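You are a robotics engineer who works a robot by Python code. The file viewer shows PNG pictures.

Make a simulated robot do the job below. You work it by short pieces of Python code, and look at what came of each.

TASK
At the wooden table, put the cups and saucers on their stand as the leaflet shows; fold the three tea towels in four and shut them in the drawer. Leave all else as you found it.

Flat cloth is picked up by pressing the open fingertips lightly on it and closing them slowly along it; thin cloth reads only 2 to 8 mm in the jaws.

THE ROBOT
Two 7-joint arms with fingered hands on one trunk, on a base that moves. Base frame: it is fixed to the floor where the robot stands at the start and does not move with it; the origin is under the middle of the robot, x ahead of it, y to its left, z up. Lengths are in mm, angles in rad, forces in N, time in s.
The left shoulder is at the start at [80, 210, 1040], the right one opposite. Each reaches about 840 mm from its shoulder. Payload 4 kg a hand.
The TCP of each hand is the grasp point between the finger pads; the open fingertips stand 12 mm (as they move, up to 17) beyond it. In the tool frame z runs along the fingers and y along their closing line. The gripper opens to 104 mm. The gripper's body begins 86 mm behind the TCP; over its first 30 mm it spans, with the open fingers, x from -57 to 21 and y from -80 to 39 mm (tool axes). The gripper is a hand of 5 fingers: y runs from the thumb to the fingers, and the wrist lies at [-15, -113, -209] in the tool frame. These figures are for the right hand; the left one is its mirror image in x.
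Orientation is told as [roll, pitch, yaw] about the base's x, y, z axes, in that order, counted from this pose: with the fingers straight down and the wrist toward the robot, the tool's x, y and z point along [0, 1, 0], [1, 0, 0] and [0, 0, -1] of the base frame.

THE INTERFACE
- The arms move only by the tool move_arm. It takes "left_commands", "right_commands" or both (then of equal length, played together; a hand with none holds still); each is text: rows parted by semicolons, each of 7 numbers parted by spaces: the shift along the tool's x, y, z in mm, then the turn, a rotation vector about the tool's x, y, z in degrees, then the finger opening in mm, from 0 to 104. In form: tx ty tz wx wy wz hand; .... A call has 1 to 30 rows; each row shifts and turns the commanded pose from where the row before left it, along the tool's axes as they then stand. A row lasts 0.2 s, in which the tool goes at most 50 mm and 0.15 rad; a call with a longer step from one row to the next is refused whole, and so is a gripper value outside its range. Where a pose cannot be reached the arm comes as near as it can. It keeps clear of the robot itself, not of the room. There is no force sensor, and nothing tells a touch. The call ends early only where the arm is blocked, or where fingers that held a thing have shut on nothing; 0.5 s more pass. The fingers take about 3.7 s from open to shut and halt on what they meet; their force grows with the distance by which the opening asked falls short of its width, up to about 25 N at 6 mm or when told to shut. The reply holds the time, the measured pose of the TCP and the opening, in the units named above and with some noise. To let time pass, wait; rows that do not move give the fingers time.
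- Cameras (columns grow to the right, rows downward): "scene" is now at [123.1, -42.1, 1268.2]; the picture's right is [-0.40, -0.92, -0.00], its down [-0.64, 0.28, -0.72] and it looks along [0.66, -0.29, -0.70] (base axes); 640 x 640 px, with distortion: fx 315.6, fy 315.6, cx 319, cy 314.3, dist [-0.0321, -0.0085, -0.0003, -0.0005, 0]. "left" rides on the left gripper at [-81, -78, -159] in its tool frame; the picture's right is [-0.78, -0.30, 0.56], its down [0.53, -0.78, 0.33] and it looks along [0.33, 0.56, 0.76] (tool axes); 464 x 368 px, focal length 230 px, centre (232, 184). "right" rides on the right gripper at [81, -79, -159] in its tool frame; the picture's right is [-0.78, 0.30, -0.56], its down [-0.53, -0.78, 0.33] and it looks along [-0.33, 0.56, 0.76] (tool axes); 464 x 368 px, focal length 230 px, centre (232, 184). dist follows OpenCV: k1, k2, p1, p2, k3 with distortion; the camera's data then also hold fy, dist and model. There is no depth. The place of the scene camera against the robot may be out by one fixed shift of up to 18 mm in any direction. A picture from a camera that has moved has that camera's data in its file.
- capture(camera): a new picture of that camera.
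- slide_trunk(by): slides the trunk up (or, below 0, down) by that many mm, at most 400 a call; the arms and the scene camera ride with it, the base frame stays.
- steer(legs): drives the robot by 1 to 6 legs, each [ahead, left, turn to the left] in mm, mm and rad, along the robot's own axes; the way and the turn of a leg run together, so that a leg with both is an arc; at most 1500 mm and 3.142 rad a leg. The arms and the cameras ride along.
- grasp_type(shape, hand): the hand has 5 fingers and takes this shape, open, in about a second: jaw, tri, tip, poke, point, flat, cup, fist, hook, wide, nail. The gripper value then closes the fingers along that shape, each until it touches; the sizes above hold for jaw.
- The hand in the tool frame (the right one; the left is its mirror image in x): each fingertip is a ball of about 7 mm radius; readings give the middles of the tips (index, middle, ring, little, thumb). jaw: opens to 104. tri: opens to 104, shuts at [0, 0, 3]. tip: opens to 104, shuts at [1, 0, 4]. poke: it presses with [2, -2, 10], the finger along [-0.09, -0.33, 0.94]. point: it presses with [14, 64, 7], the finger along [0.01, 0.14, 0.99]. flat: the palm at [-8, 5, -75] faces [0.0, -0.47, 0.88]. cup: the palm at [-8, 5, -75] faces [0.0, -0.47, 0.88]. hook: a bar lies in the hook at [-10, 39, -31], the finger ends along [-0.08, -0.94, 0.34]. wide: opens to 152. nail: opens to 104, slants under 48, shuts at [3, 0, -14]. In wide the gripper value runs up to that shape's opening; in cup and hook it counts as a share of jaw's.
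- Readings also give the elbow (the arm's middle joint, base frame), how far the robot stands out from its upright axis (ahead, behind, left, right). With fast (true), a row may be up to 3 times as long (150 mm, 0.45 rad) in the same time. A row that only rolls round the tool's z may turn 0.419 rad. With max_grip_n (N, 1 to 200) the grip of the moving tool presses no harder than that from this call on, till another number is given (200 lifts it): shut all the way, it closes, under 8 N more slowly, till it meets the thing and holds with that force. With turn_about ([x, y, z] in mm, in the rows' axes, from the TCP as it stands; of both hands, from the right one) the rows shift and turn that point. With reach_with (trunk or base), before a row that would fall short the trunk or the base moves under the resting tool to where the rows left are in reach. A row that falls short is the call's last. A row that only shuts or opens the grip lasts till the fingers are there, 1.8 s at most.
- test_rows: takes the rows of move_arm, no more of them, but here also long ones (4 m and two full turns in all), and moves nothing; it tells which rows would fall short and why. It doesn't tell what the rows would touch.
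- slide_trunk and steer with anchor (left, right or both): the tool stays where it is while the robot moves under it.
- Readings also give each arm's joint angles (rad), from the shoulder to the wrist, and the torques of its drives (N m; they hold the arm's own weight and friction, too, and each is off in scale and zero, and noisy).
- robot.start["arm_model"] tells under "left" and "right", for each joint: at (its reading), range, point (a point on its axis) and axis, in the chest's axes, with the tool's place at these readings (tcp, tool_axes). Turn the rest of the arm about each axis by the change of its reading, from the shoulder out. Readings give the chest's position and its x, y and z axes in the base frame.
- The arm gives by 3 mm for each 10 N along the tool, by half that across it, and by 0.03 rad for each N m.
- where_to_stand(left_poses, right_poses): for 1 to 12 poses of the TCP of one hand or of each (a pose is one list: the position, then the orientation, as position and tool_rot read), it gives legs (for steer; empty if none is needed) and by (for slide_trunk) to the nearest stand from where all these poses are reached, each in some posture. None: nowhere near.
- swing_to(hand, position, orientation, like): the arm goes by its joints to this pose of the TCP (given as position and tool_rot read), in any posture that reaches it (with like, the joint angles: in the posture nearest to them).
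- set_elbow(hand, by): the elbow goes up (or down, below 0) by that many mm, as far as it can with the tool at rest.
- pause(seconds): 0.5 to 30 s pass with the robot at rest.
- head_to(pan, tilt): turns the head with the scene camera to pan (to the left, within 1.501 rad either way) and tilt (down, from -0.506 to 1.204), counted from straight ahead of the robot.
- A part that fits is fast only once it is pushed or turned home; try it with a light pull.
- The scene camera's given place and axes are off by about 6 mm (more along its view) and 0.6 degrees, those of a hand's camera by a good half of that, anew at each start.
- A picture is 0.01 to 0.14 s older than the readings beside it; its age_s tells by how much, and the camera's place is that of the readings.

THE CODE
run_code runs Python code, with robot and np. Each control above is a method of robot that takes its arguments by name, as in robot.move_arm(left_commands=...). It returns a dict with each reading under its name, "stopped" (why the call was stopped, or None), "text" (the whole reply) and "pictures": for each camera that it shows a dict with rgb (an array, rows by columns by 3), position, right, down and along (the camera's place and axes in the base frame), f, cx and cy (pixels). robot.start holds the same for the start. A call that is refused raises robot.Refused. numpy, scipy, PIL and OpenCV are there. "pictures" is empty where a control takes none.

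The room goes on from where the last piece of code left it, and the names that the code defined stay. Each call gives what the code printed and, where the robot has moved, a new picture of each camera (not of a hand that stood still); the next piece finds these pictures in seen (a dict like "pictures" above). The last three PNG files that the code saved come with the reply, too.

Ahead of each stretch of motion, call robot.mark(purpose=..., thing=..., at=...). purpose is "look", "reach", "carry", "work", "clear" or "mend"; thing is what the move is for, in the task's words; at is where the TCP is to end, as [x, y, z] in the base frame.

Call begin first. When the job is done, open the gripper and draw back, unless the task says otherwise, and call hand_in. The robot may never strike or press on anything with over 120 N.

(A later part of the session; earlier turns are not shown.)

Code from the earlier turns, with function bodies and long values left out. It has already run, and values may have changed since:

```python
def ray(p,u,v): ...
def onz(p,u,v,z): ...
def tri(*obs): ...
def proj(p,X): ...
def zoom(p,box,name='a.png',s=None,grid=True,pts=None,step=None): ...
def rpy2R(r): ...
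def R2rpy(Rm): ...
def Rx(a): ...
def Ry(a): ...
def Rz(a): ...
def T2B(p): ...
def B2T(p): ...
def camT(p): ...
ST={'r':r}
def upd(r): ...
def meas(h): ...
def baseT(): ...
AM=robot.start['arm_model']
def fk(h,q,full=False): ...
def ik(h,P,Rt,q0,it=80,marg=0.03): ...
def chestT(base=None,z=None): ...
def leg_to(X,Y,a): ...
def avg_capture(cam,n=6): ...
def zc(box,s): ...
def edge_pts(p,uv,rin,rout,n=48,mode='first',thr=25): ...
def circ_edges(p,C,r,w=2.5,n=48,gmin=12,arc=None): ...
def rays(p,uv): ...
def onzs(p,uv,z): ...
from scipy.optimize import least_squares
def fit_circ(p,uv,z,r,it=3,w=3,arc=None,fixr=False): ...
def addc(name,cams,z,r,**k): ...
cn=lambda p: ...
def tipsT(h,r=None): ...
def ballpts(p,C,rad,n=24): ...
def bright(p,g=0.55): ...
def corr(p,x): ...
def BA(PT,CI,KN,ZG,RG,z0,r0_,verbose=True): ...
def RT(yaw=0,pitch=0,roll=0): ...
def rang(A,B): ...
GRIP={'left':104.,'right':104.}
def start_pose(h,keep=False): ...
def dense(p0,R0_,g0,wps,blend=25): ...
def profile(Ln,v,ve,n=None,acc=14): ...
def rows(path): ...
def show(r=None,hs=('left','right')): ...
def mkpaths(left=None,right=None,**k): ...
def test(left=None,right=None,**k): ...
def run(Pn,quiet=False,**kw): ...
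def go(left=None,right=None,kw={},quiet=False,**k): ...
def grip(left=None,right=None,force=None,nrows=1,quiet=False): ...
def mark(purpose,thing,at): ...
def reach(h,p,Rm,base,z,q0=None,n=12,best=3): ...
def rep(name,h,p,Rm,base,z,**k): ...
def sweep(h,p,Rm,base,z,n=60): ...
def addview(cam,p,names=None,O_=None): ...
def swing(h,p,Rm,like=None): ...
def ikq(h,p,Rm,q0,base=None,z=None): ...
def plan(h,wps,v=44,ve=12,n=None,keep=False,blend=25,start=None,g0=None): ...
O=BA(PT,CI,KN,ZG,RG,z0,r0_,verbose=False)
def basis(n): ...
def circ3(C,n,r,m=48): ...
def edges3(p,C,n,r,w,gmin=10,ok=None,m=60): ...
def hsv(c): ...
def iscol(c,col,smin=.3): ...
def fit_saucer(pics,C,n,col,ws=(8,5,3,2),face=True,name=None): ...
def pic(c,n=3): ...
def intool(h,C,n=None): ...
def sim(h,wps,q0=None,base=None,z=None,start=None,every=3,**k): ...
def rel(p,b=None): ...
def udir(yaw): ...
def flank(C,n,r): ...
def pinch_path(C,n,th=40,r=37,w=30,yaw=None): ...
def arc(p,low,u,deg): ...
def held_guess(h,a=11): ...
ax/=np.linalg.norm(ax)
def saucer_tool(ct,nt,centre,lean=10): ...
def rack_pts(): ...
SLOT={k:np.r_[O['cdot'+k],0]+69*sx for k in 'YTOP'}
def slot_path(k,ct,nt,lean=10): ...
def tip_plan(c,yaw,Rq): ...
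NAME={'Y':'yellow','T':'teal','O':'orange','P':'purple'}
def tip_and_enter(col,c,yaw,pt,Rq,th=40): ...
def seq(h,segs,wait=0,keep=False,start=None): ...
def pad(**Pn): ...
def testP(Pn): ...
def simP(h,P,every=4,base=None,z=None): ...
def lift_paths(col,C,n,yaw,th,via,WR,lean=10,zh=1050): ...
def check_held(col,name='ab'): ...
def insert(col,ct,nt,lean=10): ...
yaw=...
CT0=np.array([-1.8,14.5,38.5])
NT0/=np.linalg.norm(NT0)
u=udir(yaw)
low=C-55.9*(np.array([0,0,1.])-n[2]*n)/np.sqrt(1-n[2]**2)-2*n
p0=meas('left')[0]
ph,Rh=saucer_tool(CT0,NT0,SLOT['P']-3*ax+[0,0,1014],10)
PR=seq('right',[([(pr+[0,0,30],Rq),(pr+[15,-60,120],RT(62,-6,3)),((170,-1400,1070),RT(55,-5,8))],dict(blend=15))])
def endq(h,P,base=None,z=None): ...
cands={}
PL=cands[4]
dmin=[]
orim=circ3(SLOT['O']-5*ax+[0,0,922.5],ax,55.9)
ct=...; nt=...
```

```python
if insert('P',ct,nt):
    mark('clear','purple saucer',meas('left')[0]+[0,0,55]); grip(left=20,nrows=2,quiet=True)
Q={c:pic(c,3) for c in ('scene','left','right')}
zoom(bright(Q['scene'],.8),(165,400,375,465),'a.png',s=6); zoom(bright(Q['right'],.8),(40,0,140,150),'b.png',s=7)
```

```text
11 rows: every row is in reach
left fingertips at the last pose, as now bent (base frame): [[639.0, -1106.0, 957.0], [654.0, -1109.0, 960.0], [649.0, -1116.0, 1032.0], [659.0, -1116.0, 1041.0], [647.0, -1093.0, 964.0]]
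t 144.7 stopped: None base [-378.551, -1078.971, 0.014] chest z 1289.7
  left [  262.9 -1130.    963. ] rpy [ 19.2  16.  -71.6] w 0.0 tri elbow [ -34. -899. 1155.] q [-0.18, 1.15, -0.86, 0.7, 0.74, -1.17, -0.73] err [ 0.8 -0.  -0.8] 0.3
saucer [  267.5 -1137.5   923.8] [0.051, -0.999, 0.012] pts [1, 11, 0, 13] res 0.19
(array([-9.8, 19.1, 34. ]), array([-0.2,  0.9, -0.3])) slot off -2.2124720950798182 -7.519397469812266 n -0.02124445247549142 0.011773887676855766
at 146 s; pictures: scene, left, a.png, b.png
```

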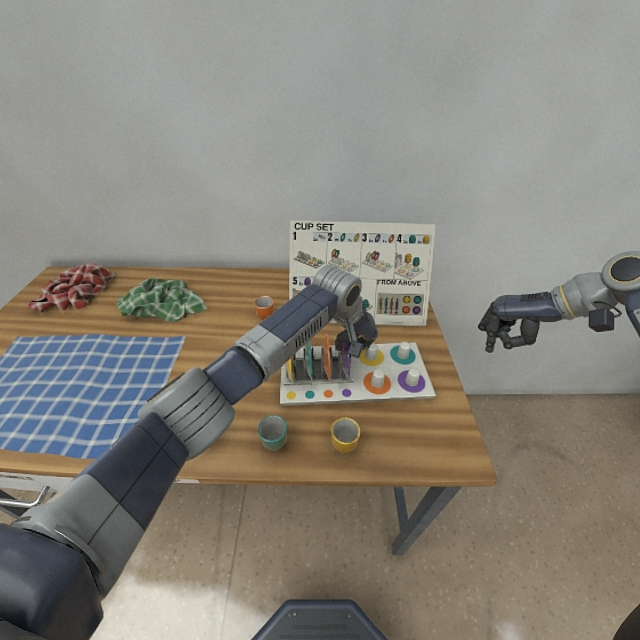

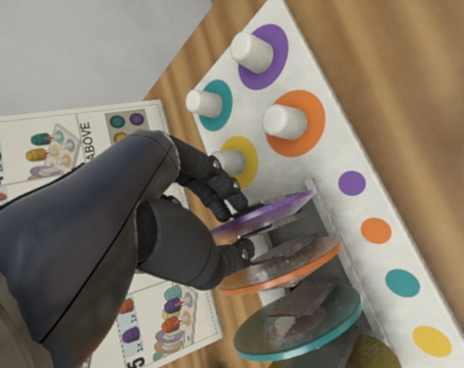

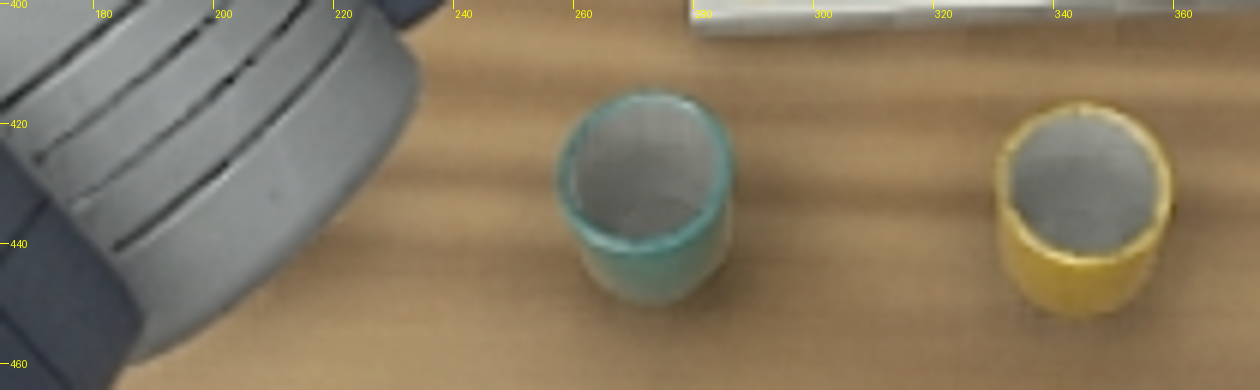

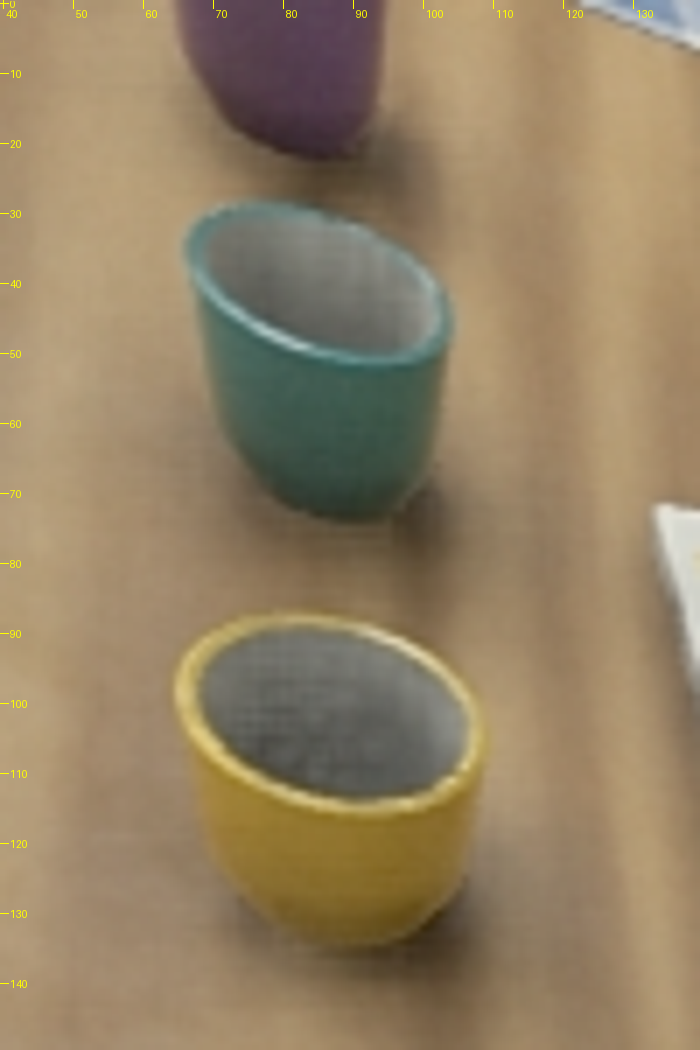

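```python
zr=zc((40,0),7); zs=zc((165,400),6)
for nm_,a,b_ in (('T',zs(646,171),zr(319,283)),('Y',zs(1083,184),zr(332,714))):
    X,e=tri((Q['scene'],*a),(Q['right'],*b_)); print(nm_,X,e)
    for z in (908,911,914): print('  ',z,[np.r_[f[0][:2],f[1]].round(1).tolist() for f in (fit_circ(Q['scene'],a,z,29,w=1.6),fit_circ(Q['right'],b_,z,29,w=1.6))])
PROF=[(0,29.3),(15,28.6),(30,27.2),(42,25),(52,21.5),(59,17)]
pts=np.vstack([proj(Q['right'],circ3((*c,911-h),(0,0,1),r_,40)) for c in ((82.5,-972),(82.5,-1125.5)) for h,r_ in PROF])
zoom(bright(Q['right'],.8),(40,0,140,150),'b.png',s=7,pts=pts)
RLh=RT(0,60,-90); RRh=RT(0,0,90); H=np.array([110,-1100,1050.])
p0,Rm0=meas('left')
PL=seq('left',[([(p0+[0,0,52],Rm0,20)],dict(v=26,ve=20)),([(p0+[-90,70,70],RT(-45,0),80),((82,-972,960),RT(-15),80),((82,-972,899),RT(-15),80)],{}),([((82,-972,960),RT(-15)),(H,RLh)],{})])
simP('left',PL,every=3)
PR=seq('right',[([(H+[0,-90,0],RRh,80),(H+[0,-20,0],RRh,80)],{}),([(H+[0,-80,0],RRh),((326,-1294,990),RT(5)),((326,-1294,899),RT(5))],{})])
q=simP('right',PR,every=3)
```

```text
T [  80.5 -973.5  909.4] [0.3, 0.3]
   908 [[81.0, -972.8, 30.0], [82.1, -971.2, 30.2]]
   911 [[79.4, -973.3, 29.8], [82.0, -975.7, 29.9]]
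   914 [[77.8, -973.8, 29.7], [81.9, -980.1, 29.6]]
Y [   78.7 -1124.4   908.4] [0.3, 0.3]
   908 [[81.3, -1126.3, 28.2], [78.3, -1121.3, 28.0]]
   911 [[79.6, -1126.1, 28.1], [78.0, -1124.6, 27.6]]
   914 [[78.1, -1125.8, 27.9], [77.9, -1127.7, 27.4]]
   l 2 [  263. -1130.  1015.] q [-0.19, 1.24, -0.84, 0.7, 0.77, -1.26, -0.72] el [ -26. -900. 1179.] m 0.66 
   l 5 [  232. -1105.  1022.] q [-0.04, 1.11, -0.8, 1.0, 0.74, -1.34, -0.48] el [ -40. -857. 1144.] m 0.67 
   l 8 [  183. -1067.  1031.] q [0.16, 0.9, -0.74, 1.39, 0.7, -1.43, -0.18] el [ -83. -814. 1092.] m 0.58 
   l 11 [  122. -1011.   992.] q [0.36, 0.57, -0.8, 1.75, 0.4, -1.48, 0.09] el [-169. -798. 1029.] m 0.53 
   l 14 [  82. -972.  930.] q [0.53, 0.22, -0.86, 1.87, 0.11, -1.37, 0.11] el [-267. -827.  994.] m 0.64 
   l 17 [  82. -972.  913.] q [0.55, 0.18, -0.87, 1.84, 0.09, -1.31, 0.09] el [-277. -832.  992.] m 0.70 
   l 20 [  85. -985.  969.] q [0.45, 0.38, -0.79, 1.88, 0.27, -1.54, 0.34] el [-221. -809. 1006.] m 0.47 
   l 23 [   90. -1011.   987.] q [0.37, 0.47, -0.65, 1.78, 0.49, -1.61, 0.63] el [-194. -809. 1015.] m 0.40 
   l 26 [   96. -1036.  1005.] q [0.32, 0.49, -0.53, 1.7, 0.67, -1.62, 0.91] el [-186. -816. 1017.] m 0.39 
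   l 29 [  102. -1062.  1023.] q [0.27, 0.46, -0.43, 1.66, 0.81, -1.57, 1.17] el [-193. -826. 1013.] m 0.44 
   l 32 [  107. -1087.  1041.] q [0.21, 0.39, -0.36, 1.65, 0.92, -1.46, 1.44] el [-210. -838. 1005.] m 0.54 
   l 35 [  110. -1100.  1050.] q [0.18, 0.35, -0.33, 1.66, 0.97, -1.39, 1.58] el [-222. -844. 1001.] m 0.62 
   r 2 [  161. -1370.  1066.] q [1.02, 1.17, -1.08, 1.08, 1.8, -1.48, -0.77] el [ -166. -1525.  1164.] m 0.53 
   r 5 [  147. -1320.  1061.] q [1.06, 1.0, -1.06, 1.16, 1.89, -1.4, -0.51] el [ -188. -1509.  1121.] m 0.60 
   r 8 [  133. -1270.  1057.] q [1.13, 0.78, -1.09, 1.29, 1.93, -1.27, -0.27] el [ -223. -1478.  1071.] m 0.74 
   r 11 [  119. -1220.  1053.] q [1.26, 0.5, -1.17, 1.44, 1.89, -1.12, -0.06] el [ -270. -1423.  1024.] m 0.61 
   r 14 [  110. -1153.  1050.] q [1.36, 0.23, -1.29, 1.57, 1.75, -0.97, 0.07] el [ -302. -1352.   997.] m 0.51 
   r 17 [  110. -1134.  1050.] q [1.34, 0.21, -1.31, 1.58, 1.72, -0.93, 0.08] el [ -302. -1346.   996.] m 0.53 
   r 20 [  138. -1195.  1042.] q [1.24, 0.48, -1.23, 1.51, 1.75, -0.94, 0.11] el [ -270. -1417.  1021.] m 0.63 
   r 23 [  192. -1224.  1027.] q [1.04, 0.8, -1.23, 1.41, 1.57, -0.88, 0.24] el [ -205. -1477.  1077.] m 0.82 
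   r 26 [  247. -1252.  1012.] q [0.86, 1.06, -1.28, 1.26, 1.35, -0.88, 0.34] el [ -140. -1493.  1139.] m 1.01 
   r 29 [  301. -1281.   997.] q [0.65, 1.24, -1.37, 1.05, 1.14, -0.9, 0.38] el [  -81. -1470.  1191.] m 0.92 
   r 32 [  326. -1294.   933.] q [0.5, 1.21, -1.46, 0.82, 1.02, -0.79, 0.35] el [  -60. -1435.  1183.] m 0.79 
   r 34 [  326. -1294.   899.] q [0.47, 1.16, -1.46, 0.75, 1.01, -0.72, 0.33] el [  -60. -1425.  1169.] m 0.71
at 146 s; pictures: b.png
```

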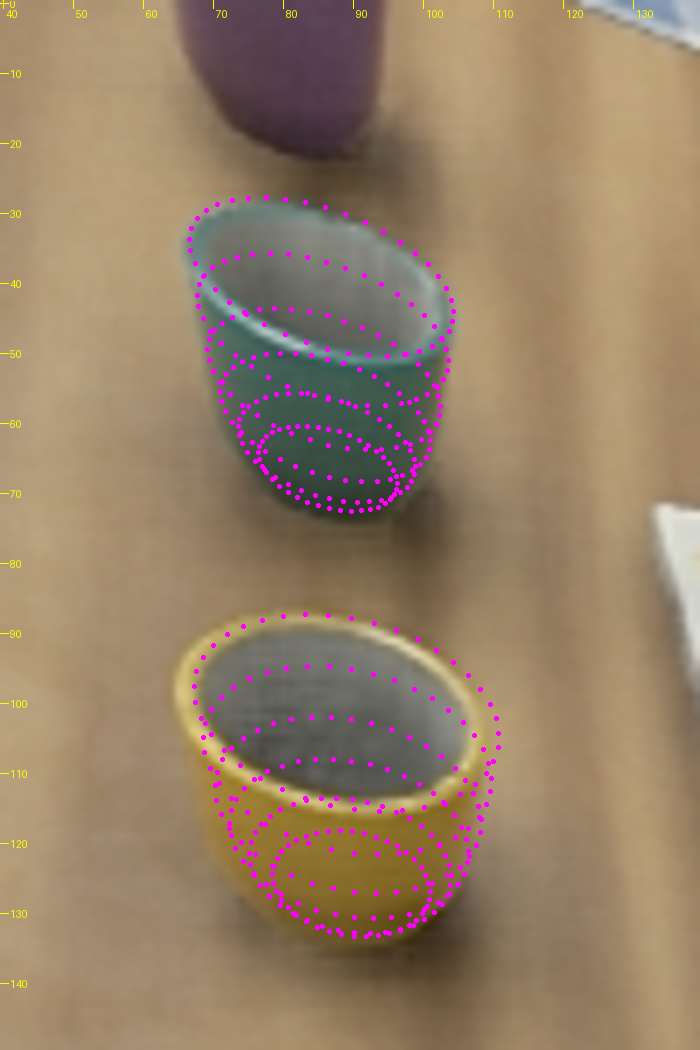

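```python
H=np.array([125,-1100,1060.]); CUP={'T':np.array([81,-973.5,910.]),'Y':np.array([79.8,-1125,910.]),'P':np.array([76,-804,910.]),'O':np.array([492,-895,910.])}
mark('reach','teal cup',CUP['T']+[0,0,-10])
r=upd(robot.grasp_type(shape='tri',hand='right')); GRIP['right']=82
p0,Rm0=meas('left'); Rc=RT(-15)
PL=seq('left',[([(p0+[0,0,52],Rm0,20)],dict(v=26,ve=20)),([(p0+[-90,70,70],RT(-45,0),82),(CUP['T']+[0,0,65],Rc,82),(CUP['T']+[0,0,30],Rc,82)],{})])
PR=seq('right',[([(H+[0,-130,0],RRh,82)],{})],wait=3)
Pn=pad(left=PL,right=PR)
if testP(Pn):
    run(Pn); print(ST['r']['left_fingertips'],ST['r']['right_fingertips'])
def fit_cup(pics,C,n,col,ws=(6,4,2),name=None,prior=.3):
    """rim circle of a cup, C its centre, n out of the mouth; uses the inner rim edge (colour outside, grey inside)"""
    C=np.array(C,float); n=np.array(n,float)/np.linalg.norm(n); C0=C.copy(); n0,a,b=basis(n); x=np.r_[C,0,0]
    for w in ws:
        data=[]
        for p in pics:
            if (p['position']-C)@n>10:
                data.append((p,edges3(p,C,n,26.2,w,ok=lambda a,b:hsv(a)[1]<.2 and hsv(b)[1]>.22 and hsv(a)[2]>.2),26.2))
        def res(x):
            nn=n0+x[3]*a+x[4]*b; nn/=np.linalg.norm(nn); o=[(x[:3]-C0)/4,x[3:]/prior]
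            for p,E,r_ in data:
                if len(E)==0: continue
                Qq=proj(p,circ3(x[:3],nn,r_,180)); j=np.linalg.norm(E[:,None]-Qq[None],axis=2).argmin(1)
                t=Qq[(j+1)%180]-Qq[j-1]; t/=np.linalg.norm(t,axis=1)[:,None]; e=E-Qq[j]; o.append(e[:,0]*t[:,1]-e[:,1]*t[:,0])
            return np.concatenate(o)
        s=least_squares(res,x,loss='cauchy',f_scale=.7,x_scale=[1,1,1,.02,.02]); x=s.x; C=x[:3]; n=n0+x[3]*a+x[4]*b; n/=np.linalg.norm(n)
    print('cup',C,np.round(n,3).tolist(),[len(d[1]) for d in data])
    if name: draw_cup(pics,C,n,name)
    return C,n
def draw_cup(pics,C,n,name):
    for p,nm_ in zip(pics,name):
        Qq=np.vstack([proj(p,circ3(C-h*n,n,r_,32)) for h,r_ in [(0,29.7),(0,26.2),(30,27.5),(58.5,17)]]); lo=np.maximum(Qq.min(0)-30,0).astype(int); hi=np.minimum(Qq.max(0)+30,p['rgb'].shape[1::-1]).astype(int)
        if (hi-lo).min()>5: zoom(bright(p,.7),(*lo,*hi),nm_+'.png',s=max(1,int(700/(hi-lo).max())),pts=Qq)
C,n=fit_cup([pic('left',2),pic('right',2)],CUP['T'],(0,0,1),'T',name='ab',prior=.01)
```

```text
19 rows: every row is in reach
t 151.8 stopped: None base [-378.551, -1078.971, 0.014] chest z 1290.1
  left [  80.2 -973.6  940.7] rpy [ -0.1   0.  -15.2] w 83.6 tri elbow [-266. -832.  994.] q [0.52, 0.22, -0.84, 1.92, 0.12, -1.41, 0.1] err [-0.8 -0.1  0.7] 0.2
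  right [  125.3 -1229.7  1060.5] rpy [90.1  0.  -0.1] w 82.8 tri elbow [ -287. -1398.  1009.] q [1.34, 0.39, -1.17, 1.48, 1.9, -1.08, 0.06] err [0.3 0.3 0.5] 0.2
[[-9.1, 47.3, 4.5], [8.3, 47.4, 4.0], [24.7, -7.2, -55.8], [36.0, -7.5, -62.7], [0.0, -49.9, 3.3]] [[8.5, 48.2, 3.6], [-9.1, 47.9, 4.4], [-25.4, -6.9, -56.1], [-35.7, -7.4, -62.1], [0.2, -48.5, 2.9]]
cup [  82.5 -972.5  910.8] [-0.078, -0.049, 0.996] [57, 36]
at 152 s; pictures: scene, right, left, a.png, b.png
```

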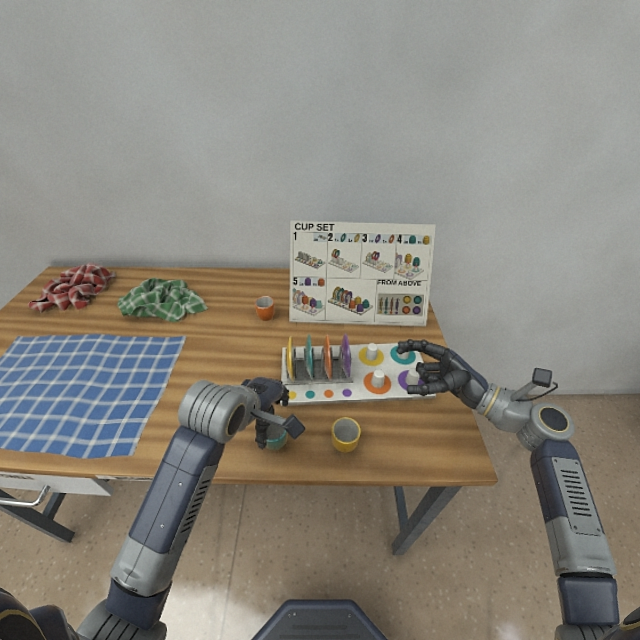

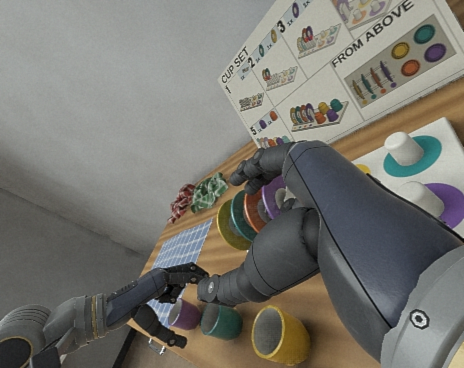

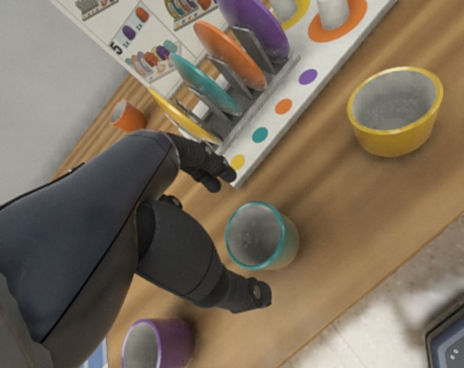

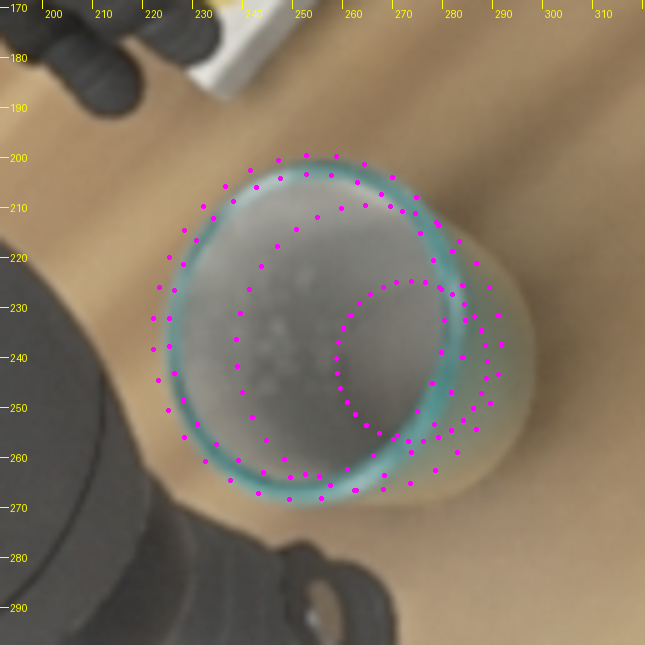

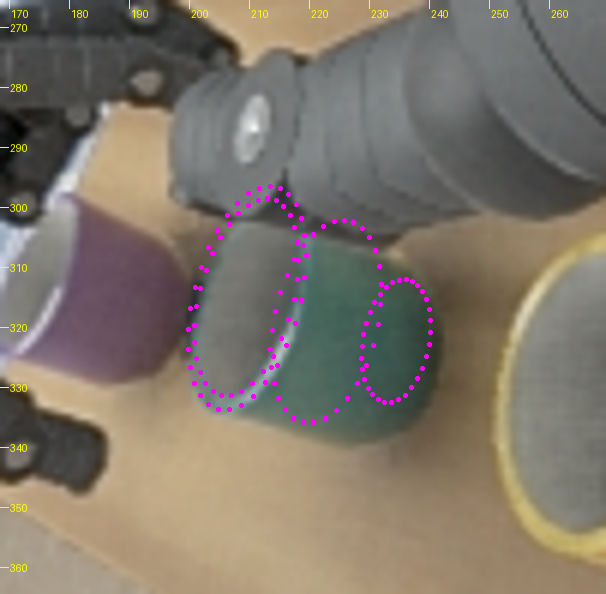

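```python
def pick_cup(col,c,Rc,via=None):
    g=np.array([c[0],c[1],899.]); mark('reach','%s cup'%NAME[col],g)
    go(left=[(g,Rc,74)],v=18,ve=8,quiet=True)
    r=grip(left=30,force=12,nrows=3)
    return r
def to_handover(col,Rc,via=[],Hh=None,WR=None):
    Hh=H if Hh is None else Hh; p0=meas('left')[0]; mark('carry','%s cup'%NAME[col],Hh)
    PL=seq('left',[([(p0+[0,0,70],Rc)]+via+[(Hh,RLh)],dict(v=40))])
    Pn=pad(left=PL,right=seq('right',[(WR,{})])) if WR else {'left':PL}
    if not testP(Pn): return None
    return run(Pn)
r=pick_cup('T',(82,-973),Rc)
if 45<r['left_gripper_width']<62:
    r=to_handover('T',Rc); print(r['left_fingertips'])
    p,Rm=meas('left'); Q={c:pic(c,2) for c in ('left','scene','right')}
    draw_cup(list(Q.values()),p+Rm@[0,0,-11],-Rm[:,2],'abc')
```

```text
t 155.4 stopped: None base [-378.551, -1078.971, 0.014] chest z 1290.0
  left [  82.1 -973.8  899.5] rpy [ -0.1   0.  -14.7] w 50.0 tri elbow [-289. -846.  991.] q [0.55, 0.13, -0.83, 1.83, 0.07, -1.26, 0.05] err [ 0.1 -0.8  0.5] 0.4
   tips [[-9.3, 32.1, 3.2], [9.0, 31.6, 3.9], [23.6, -7.5, -63.4], [36.4, -8.0, -68.1], [-0.1, -35.5, 2.3]]
21 rows: every row is in reach
t 160.0 stopped: None base [-378.551, -1078.971, 0.014] chest z 1289.4
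  left [  125.6 -1100.3  1059.1] rpy [-90.1  60.2  -0.3] w 49.8 tri elbow [-206. -851. 1005.] q [0.13, 0.4, -0.26, 1.63, 0.97, -1.42, 1.58] err [ 0.6 -0.3 -0.9] 0.3
[[-9.3, 32.1, 3.2], [9.0, 31.6, 3.9], [24.3, -5.1, -65.4], [37.0, -5.1, -69.9], [-0.1, -35.5, 2.3]]
at 160 s; pictures: scene, left, a.png, b.png, c.png
```

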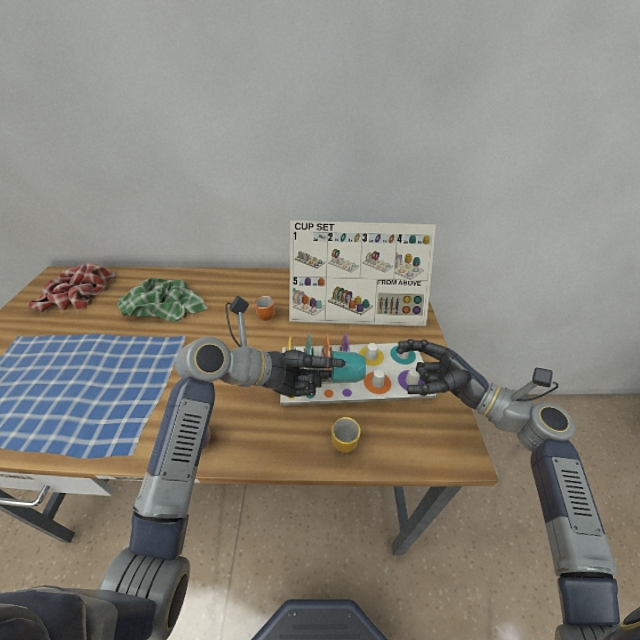

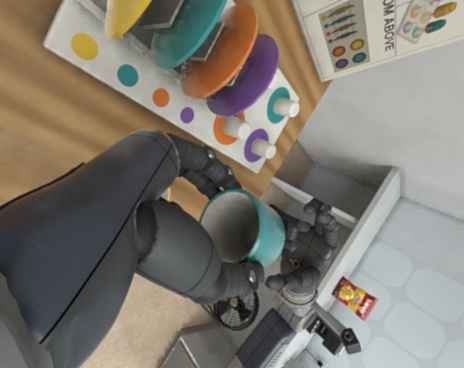

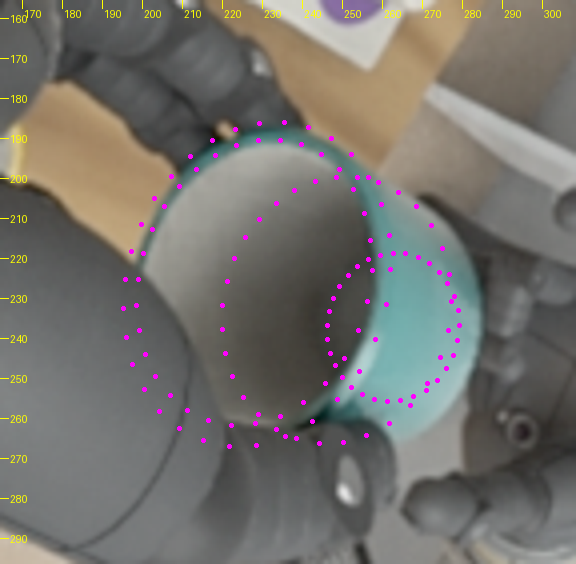

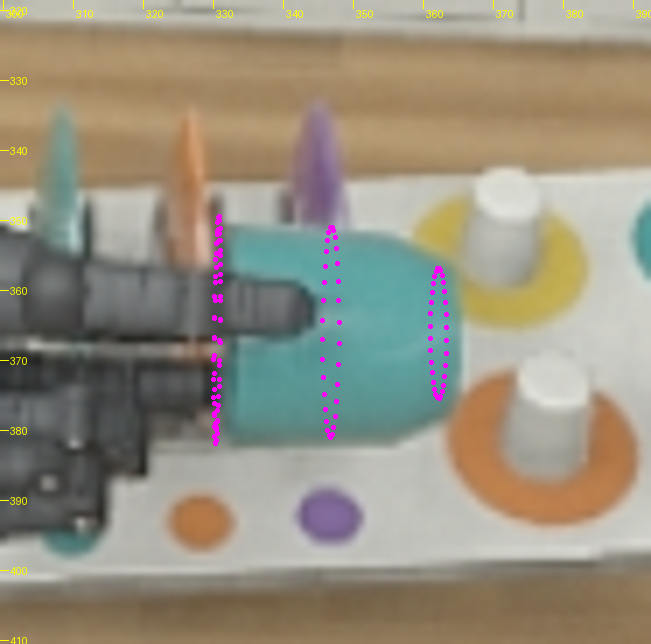

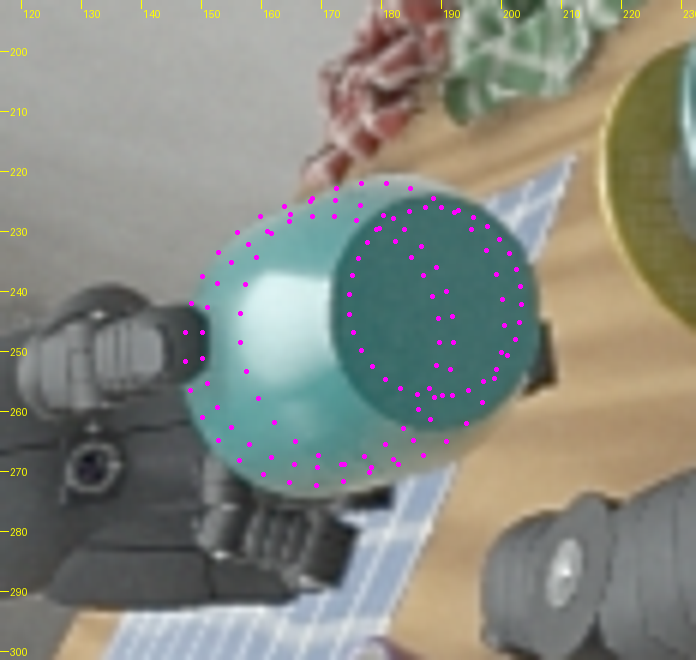

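```python
PEG={k:np.r_[O['cdisc'+k],0] for k in 'YTOP'}
def handover(col):
    p,Rm=meas('left'); g=p+Rm@[0,-1,27]; mark('reach','%s cup'%NAME[col],g)
    go(right=[(g+[0,-55,0],RRh,80),(g,RRh,76)],v=30,ve=7,blend=10,quiet=True)
    r=grip(right=30,force=12,nrows=3)
    if not 44<r['right_gripper_width']<62: print('CHECK'); return False
    mark('clear','%s cup'%NAME[col],p+[0,70,0]); grip(left=82,nrows=2,quiet=True); return True
def to_peg(col,yaw,WLnext):
    pr=meas('right')[0]; pl=meas('left')[0]; hov=PEG[col]+[0,0,962]; mark('carry','%s cup'%NAME[col],hov)
    PR=seq('right',[([(pr+[0,-45,0],RRh),(hov+[-10,-5,55],RT(yaw)),(hov,RT(yaw))],dict(v=40,blend=15))])
    Pn={'right':PR}
    if WLnext: Pn=pad(right=PR,left=seq('left',[([(pl+[0,45,0],RLh,82)]+WLnext,dict(v=40,blend=15))]))
    if not testP(Pn): return None
    return run(Pn)
if handover('T'):
    r=to_peg('T',5,[(CUP['Y']+[0,40,110],RT(-18,5,-10),82),(CUP['Y']+[0,0,55],RT(-20),82),(CUP['Y']+[0,0,30],RT(-20),82)])
    p,Rm=meas('right'); Q={c:pic(c,2) for c in ('right','scene','left')}
    draw_cup(list(Q.values()),p+Rm@[0,0,38],Rm[:,2],'abc')
```

```text
t 163.6 stopped: None base [-378.551, -1078.971, 0.014] chest z 1289.1
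  right [  124.4 -1127.9  1060.1] rpy [90.  -0.1 -0. ] w 48.8 tri elbow [ -288. -1364.   998.] q [1.22, 0.26, -1.26, 1.59, 1.74, -0.85, 0.12] err [-0.6 -0.6  0.1] 0.1
   tips [[9.2, 31.8, 4.5], [-9.9, 30.8, 4.5], [-25.4, -7.3, -62.1], [-35.7, -8.8, -68.0], [1.0, -34.6, 3.3]]
21 rows: every row is in reach
t 170.6 stopped: None base [-378.551, -1078.971, 0.014] chest z 1289.6
  right [  326.1 -1292.2   960.8] rpy [0.  0.4 5.3] w 47.8 tri elbow [  -57. -1448.  1196.] q [0.53, 1.26, -1.45, 0.91, 1.02, -0.87, 0.4] err [-0.1  1.7 -1.2] 0.5
  left [   80.  -1125.2   940.1] rpy [  0.1   0.1 -19.9] w 85.6 tri elbow [-162. -836. 1026.] q [0.11, 0.53, -1.02, 1.69, 0.09, -1.42, 0.62] err [ 0.2 -0.2  0.1] 0.2
at 171 s; pictures: scene, right, left, a.png, b.png, c.png
```

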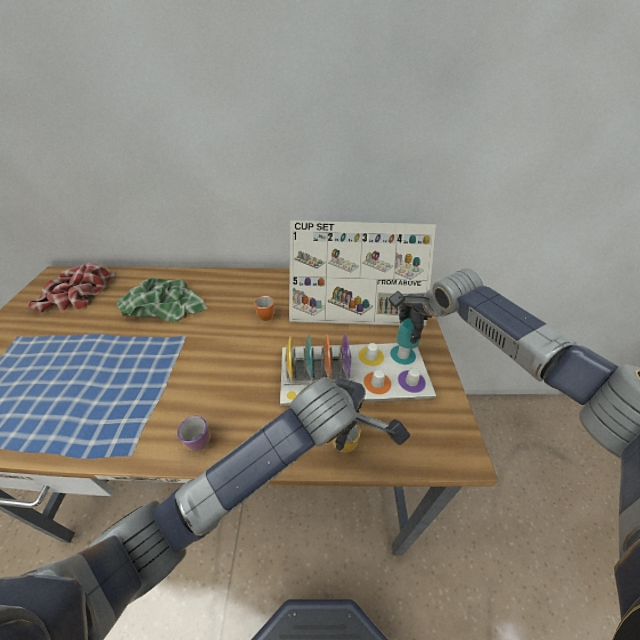

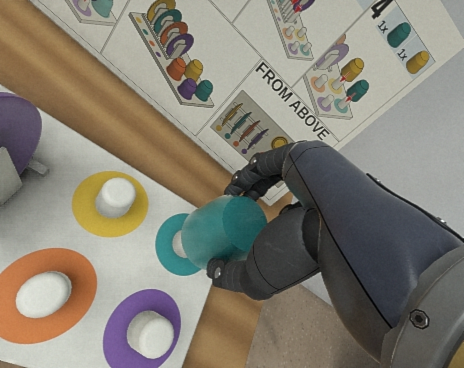

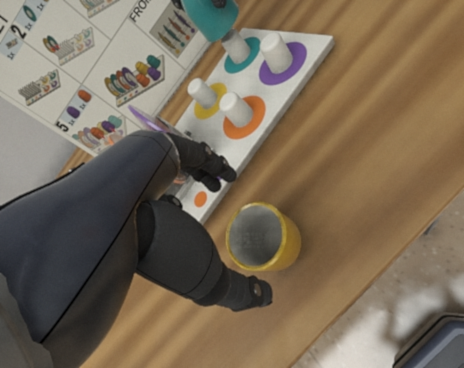

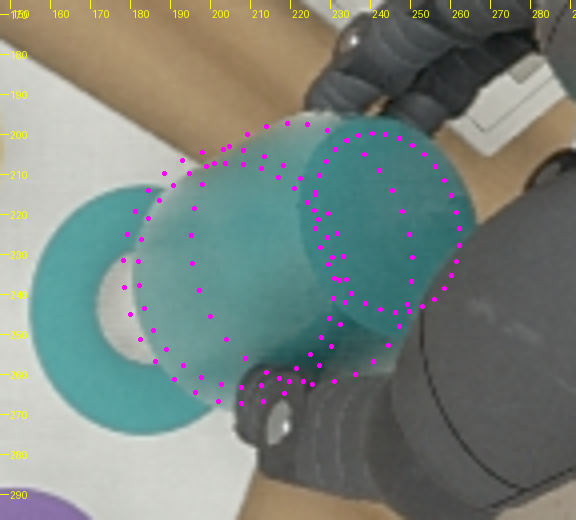

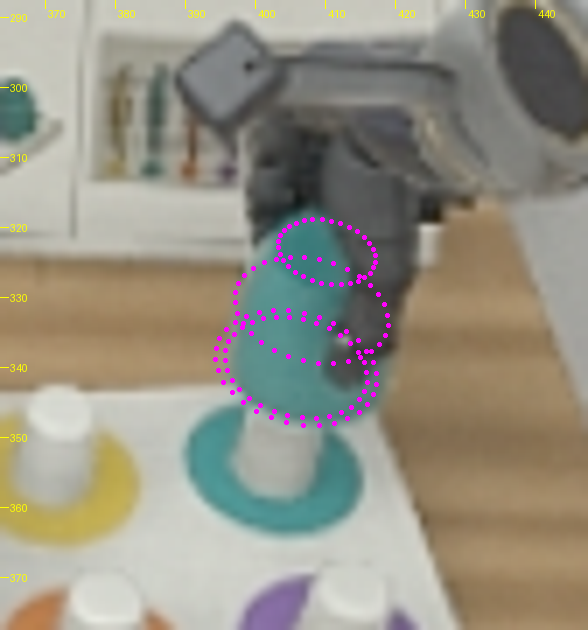

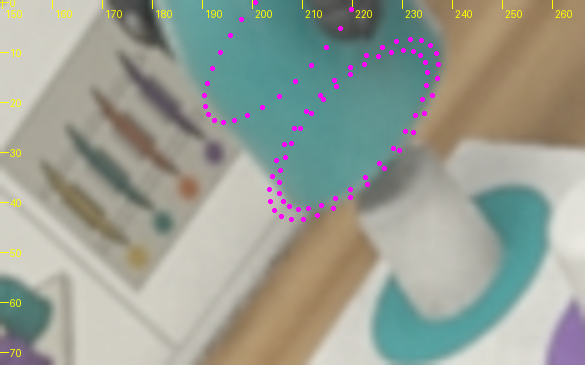

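```python
def cup_xy(col,pics):
    out=[]
    for p in pics:
        E=edges3(p,CUP[col],(0,0,1),25.5,5,ok=lambda a,b:hsv(a)[1]<.2 and hsv(b)[1]>.22 and hsv(a)[2]>.2); X=onzs(p,E,912)
        s=least_squares(lambda x:np.hypot(X[:,0]-x[0],X[:,1]-x[1])-x[2],[*CUP[col][:2],25.5],loss='soft_l1',f_scale=.5); print(col,s.x,len(E)); out.append(s.x[:2])
    return np.mean(out,0)
def place_and_pick(col,yaw,nxt=None,c=None,Rc=None):
    g=PEG[col]+[0,0,904.5]; mark('carry','%s cup'%NAME[col],g)
    r=go(right=[(g,RT(yaw))],left=[((c[0],c[1],899.),Rc,74)] if nxt else None,v=16,ve=5)
    p,Rm=meas('right'); Q={k:pic(k,2) for k in ('right','scene')}; draw_cup(list(Q.values()),p+Rm@[0,0,38],Rm[:,2],'ab')
    if r['stopped'] or p[2]>g[2]+3.5: print('CHECK'); return False
    mark('clear','%s cup'%NAME[col],g+[0,0,60])
    r=grip(right=68,left=30 if nxt else None,force=12,nrows=3)
    return (not nxt) or 45<r['left_gripper_width']<62
c=cup_xy('Y',[Q['left']])
if place_and_pick('T',5,'Y',c,RT(-20)):
    pr=meas('right')[0]
    r=to_handover('Y',RT(-20),WR=[(pr+[0,0,60],RT(5),68),(pr+[-70,20,120],RT(3,0,30),82),(H+[0,-130,0],RRh,82)])
    p,Rm=meas('left'); draw_cup([pic('scene',2)],p+Rm@[0,0,-11],-Rm[:,2],'c')
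```

```text
Y [   78.7 -1125.     25.8] 60
t 172.0 stopped: None base [-378.551, -1078.971, 0.014] chest z 1289.6
  left [   78.7 -1124.3   899.1] rpy [  0.2   0.1 -19.9] w 71.2 tri elbow [-185. -834. 1015.] q [0.14, 0.45, -1.05, 1.62, 0.03, -1.3, 0.61] err [-0.1  0.7  0.1] 0.2
  right [  326.4 -1293.8   904.9] rpy [ 0.2 -0.2  4.7] w 47.6 tri elbow [  -61. -1436.  1168.] q [0.5, 1.16, -1.46, 0.82, 0.96, -0.75, 0.38] err [0.1 0.1 0.4] 0.4
t 173.9 stopped: None base [-378.551, -1078.971, 0.014] chest z 1289.6
  left [   78.7 -1124.4   899.3] rpy [  0.2   0.1 -19.9] w 49.8 tri elbow [-185. -834. 1015.] q [0.14, 0.45, -1.05, 1.62, 0.03, -1.3, 0.61] err [-0.   0.6  0.3] 0.2
  right [  326.2 -1294.    905.2] rpy [ 0.2 -0.2  4.7] w 70.6 tri elbow [  -61. -1436.  1168.] q [0.5, 1.16, -1.46, 0.82, 0.96, -0.75, 0.38] err [-0.  -0.   0.7] 0.4
   tips [[-9.2, 30.9, 3.9], [8.5, 32.0, 3.9], [23.7, -5.5, -63.6], [36.1, -6.8, -69.8], [1.0, -34.3, 2.9]]
   tips [[8.7, 41.8, 4.7], [-8.0, 41.4, 3.4], [-24.5, -5.8, -56.2], [-36.4, -8.5, -62.2], [-0.2, -41.4, 3.1]]
21 rows: every row is in reach
t 179.1 stopped: None base [-378.551, -1078.971, 0.014] chest z 1290.0
  left [  125.1 -1099.5  1059.9] rpy [-90.3  59.8  -0.4] w 49.6 tri elbow [-208. -851. 1005.] q [0.13, 0.39, -0.26, 1.64, 0.97, -1.42, 1.58] err [ 0.1  0.5 -0.1] 0.3
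  right [  124.6 -1230.2  1059.4] rpy [89.7  0.   0.1] w 83.6 tri elbow [ -287. -1398.  1009.] q [1.34, 0.39, -1.16, 1.48, 1.89, -1.09, 0.07] err [-0.4 -0.2 -0.6] 0.3
at 179 s; pictures: scene, right, left, a.png, b.png, c.png
```

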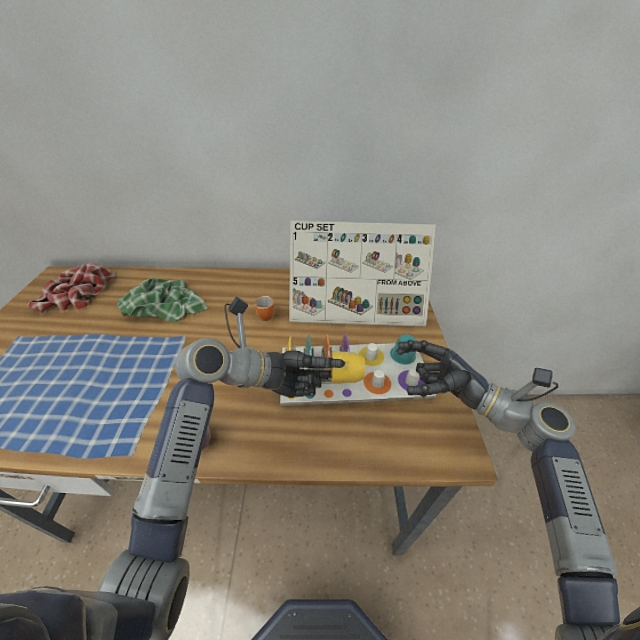

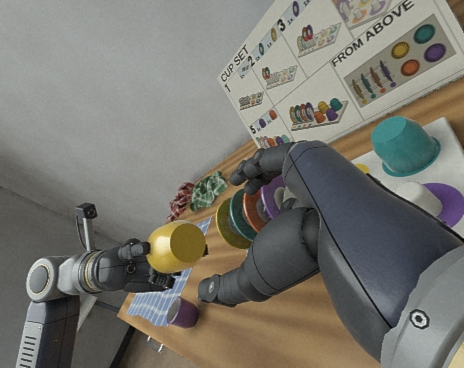

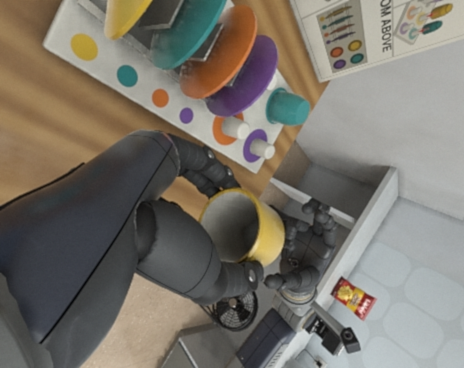

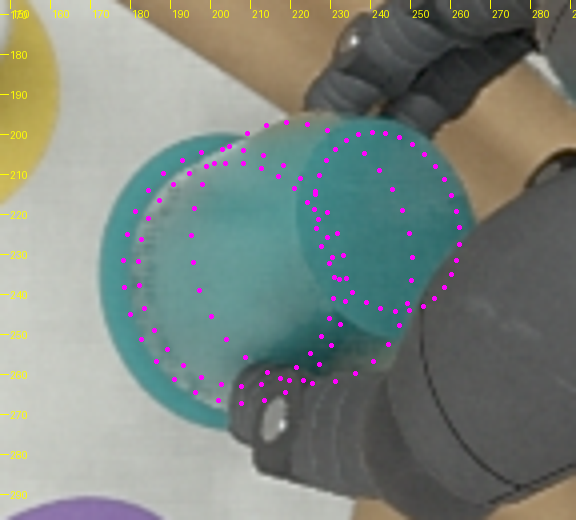

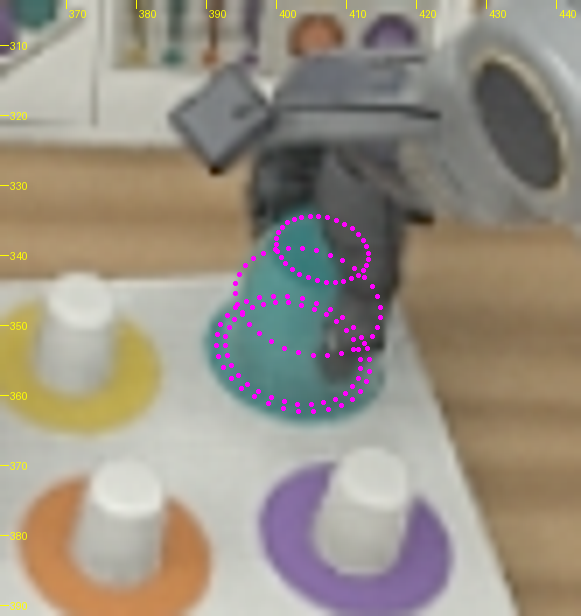

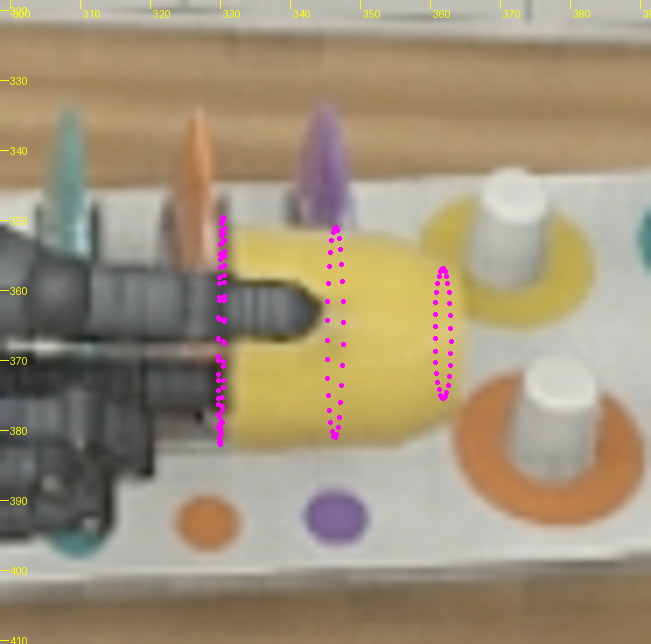

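```python
if handover('Y'):
    Rc=RT(0)
    r=to_peg('Y',5,[(CUP['P']+[30,-60,110],RT(0,5,-10),82),(CUP['P']+[0,0,55],Rc,82),(CUP['P']+[0,0,30],Rc,82)])
    if r and not r['stopped']:
        p,Rm=meas('right'); Q={c:pic(c,2) for c in ('right','scene','left')}
        draw_cup([Q['right'],Q['scene']],p+Rm@[0,0,38],Rm[:,2],'ab'); c=cup_xy('P',[Q['left']])
```

```text
t 182.5 stopped: None base [-378.551, -1078.971, 0.014] chest z 1289.8
  right [  124.5 -1127.   1061.1] rpy [90.2  0.1  0.1] w 48.4 tri elbow [ -286. -1368.   999.] q [1.23, 0.27, -1.28, 1.59, 1.75, -0.84, 0.12] err [-0.  -0.5  0.3] 0.2
   tips [[7.6, 29.8, 4.2], [-8.6, 30.4, 4.5], [-25.2, -6.7, -64.2], [-35.9, -7.5, -67.7], [0.9, -34.1, 2.8]]
20 rows: every row is in reach
t 189.3 stopped: None base [-378.551, -1078.971, 0.014] chest z 1289.0
  right [  319.8 -1206.6   962.5] rpy [0.  0.  4.7] w 47.8 tri elbow [  -35. -1411.  1199.] q [0.38, 1.27, -1.48, 0.94, 0.9, -0.91, 0.64] err [-0.  -0.3  0.5] 0.3
  left [  76.  -803.6  940.6] rpy [ 0.   0.  -0.2] w 82.8 tri elbow [-290. -837.  991.] q [0.88, 0.16, -0.65, 1.94, 0.24, -1.43, -0.18] err [0.  0.4 0.6] 0.2
P [  75.9 -805.2   27.3] 60
at 189 s; pictures: scene, right, left, a.png, b.png
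```

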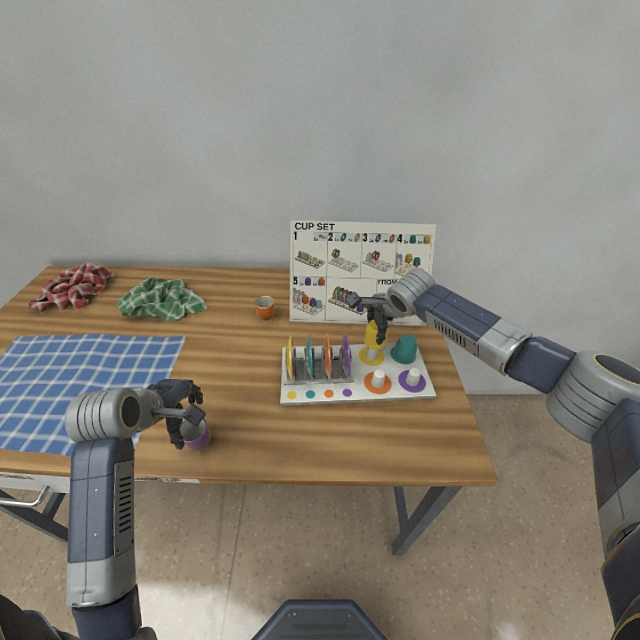

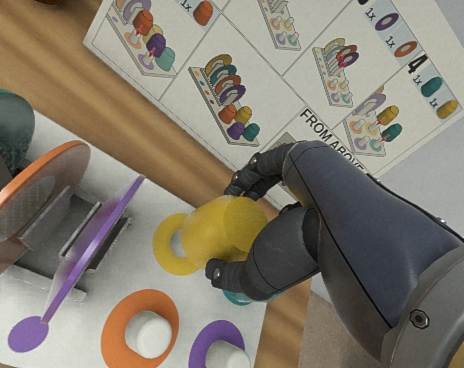

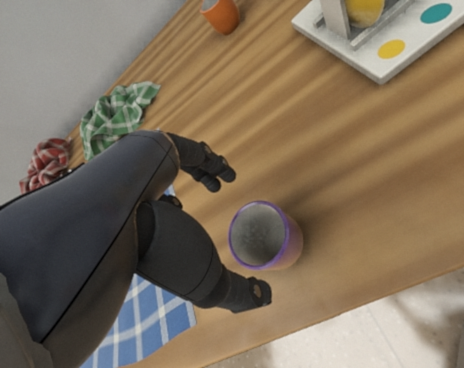

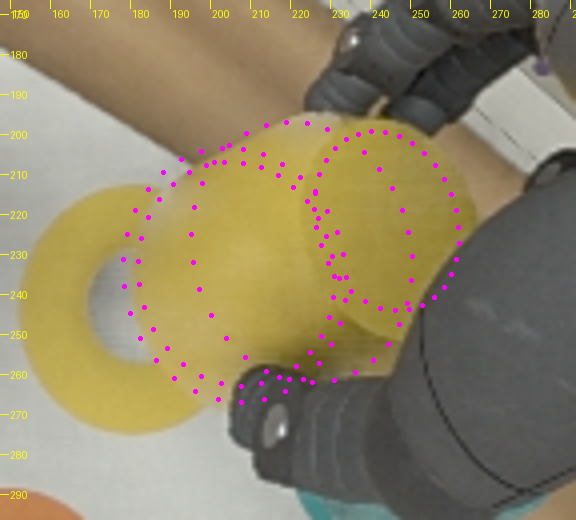

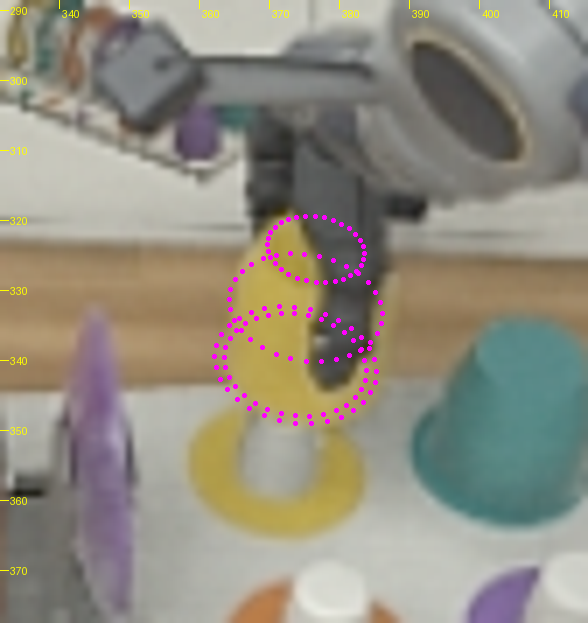

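```python
if place_and_pick('Y',5,'P',c,Rc):
    pr=meas('right')[0]; p0=meas('left')[0]
    print(endq('left',seq('left',[([(p0+[0,0,70],Rc),(H,RLh)],dict(v=40))])))
    r=to_handover('P',Rc,WR=[(pr+[0,0,60],RT(5),68),(pr+[-70,-25,130],RT(3,0,30),82),(H+[0,-130,0],RRh,82)])
    p,Rm=meas('left'); draw_cup([pic('scene',2)],p+Rm@[0,0,-11],-Rm[:,2],'c')
```

```text
t 190.7 stopped: None base [-378.551, -1078.971, 0.014] chest z 1289.1
  left [  76.1 -805.   898.6] rpy [ 0.   0.1 -0.2] w 76.4 tri elbow [-307. -859.  989.] q [0.89, 0.08, -0.64, 1.86, 0.21, -1.29, -0.25] err [ 0.2  0.2 -0.4] 0.2
  right [  320.  -1206.3   904.3] rpy [-0.   0.2  5.3] w 47.8 tri elbow [  -40. -1397.  1171.] q [0.34, 1.17, -1.49, 0.83, 0.86, -0.8, 0.62] err [ 0.1  0.1 -0.2] 0.4
t 192.4 stopped: None base [-378.551, -1078.971, 0.014] chest z 1289.0
  left [  76.1 -805.1  898.7] rpy [ 0.   0.  -0.2] w 50.2 tri elbow [-307. -858.  989.] q [0.89, 0.08, -0.64, 1.86, 0.21, -1.29, -0.25] err [ 0.3  0.1 -0.3] 0.2
  right [  320.1 -1206.4   905.1] rpy [-0.   0.1  5.3] w 68.0 tri elbow [  -40. -1397.  1171.] q [0.34, 1.17, -1.49, 0.83, 0.86, -0.8, 0.62] err [0.2 0.  0.6] 0.3
   tips [[-7.2, 31.9, 4.1], [8.9, 31.3, 4.5], [23.9, -7.1, -62.8], [36.2, -6.6, -68.4], [-0.1, -35.4, 2.3]]
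   tips [[9.2, 41.8, 4.3], [-8.1, 41.0, 3.4], [-24.8, -6.6, -57.4], [-36.2, -9.9, -62.3], [0.2, -42.0, 3.6]]
([0.16, 0.41, -0.31, 1.62, 0.98, -1.4, 1.6], np.float64(0.25), np.float64(0.1), np.float64(0.14), 989)
20 rows: every row is in reach
t 197.4 stopped: None base [-378.551, -1078.971, 0.014] chest z 1289.9
  left [  126.4 -1100.8  1059.5] rpy [-89.6  60.1   0.5] w 50.0 tri elbow [-205. -847. 1006.] q [0.17, 0.4, -0.31, 1.63, 0.98, -1.41, 1.6] err [ 1.4 -0.8 -0.5] 0.3
  right [  124.1 -1230.1  1058.8] rpy [90.   0.  -0.2] w 82.0 tri elbow [ -288. -1397.  1009.] q [1.35, 0.38, -1.18, 1.48, 1.89, -1.08, 0.06] err [-0.9 -0.1 -1.2] 0.2
at 197 s; pictures: scene, right, left, a.png, b.png, c.png
```

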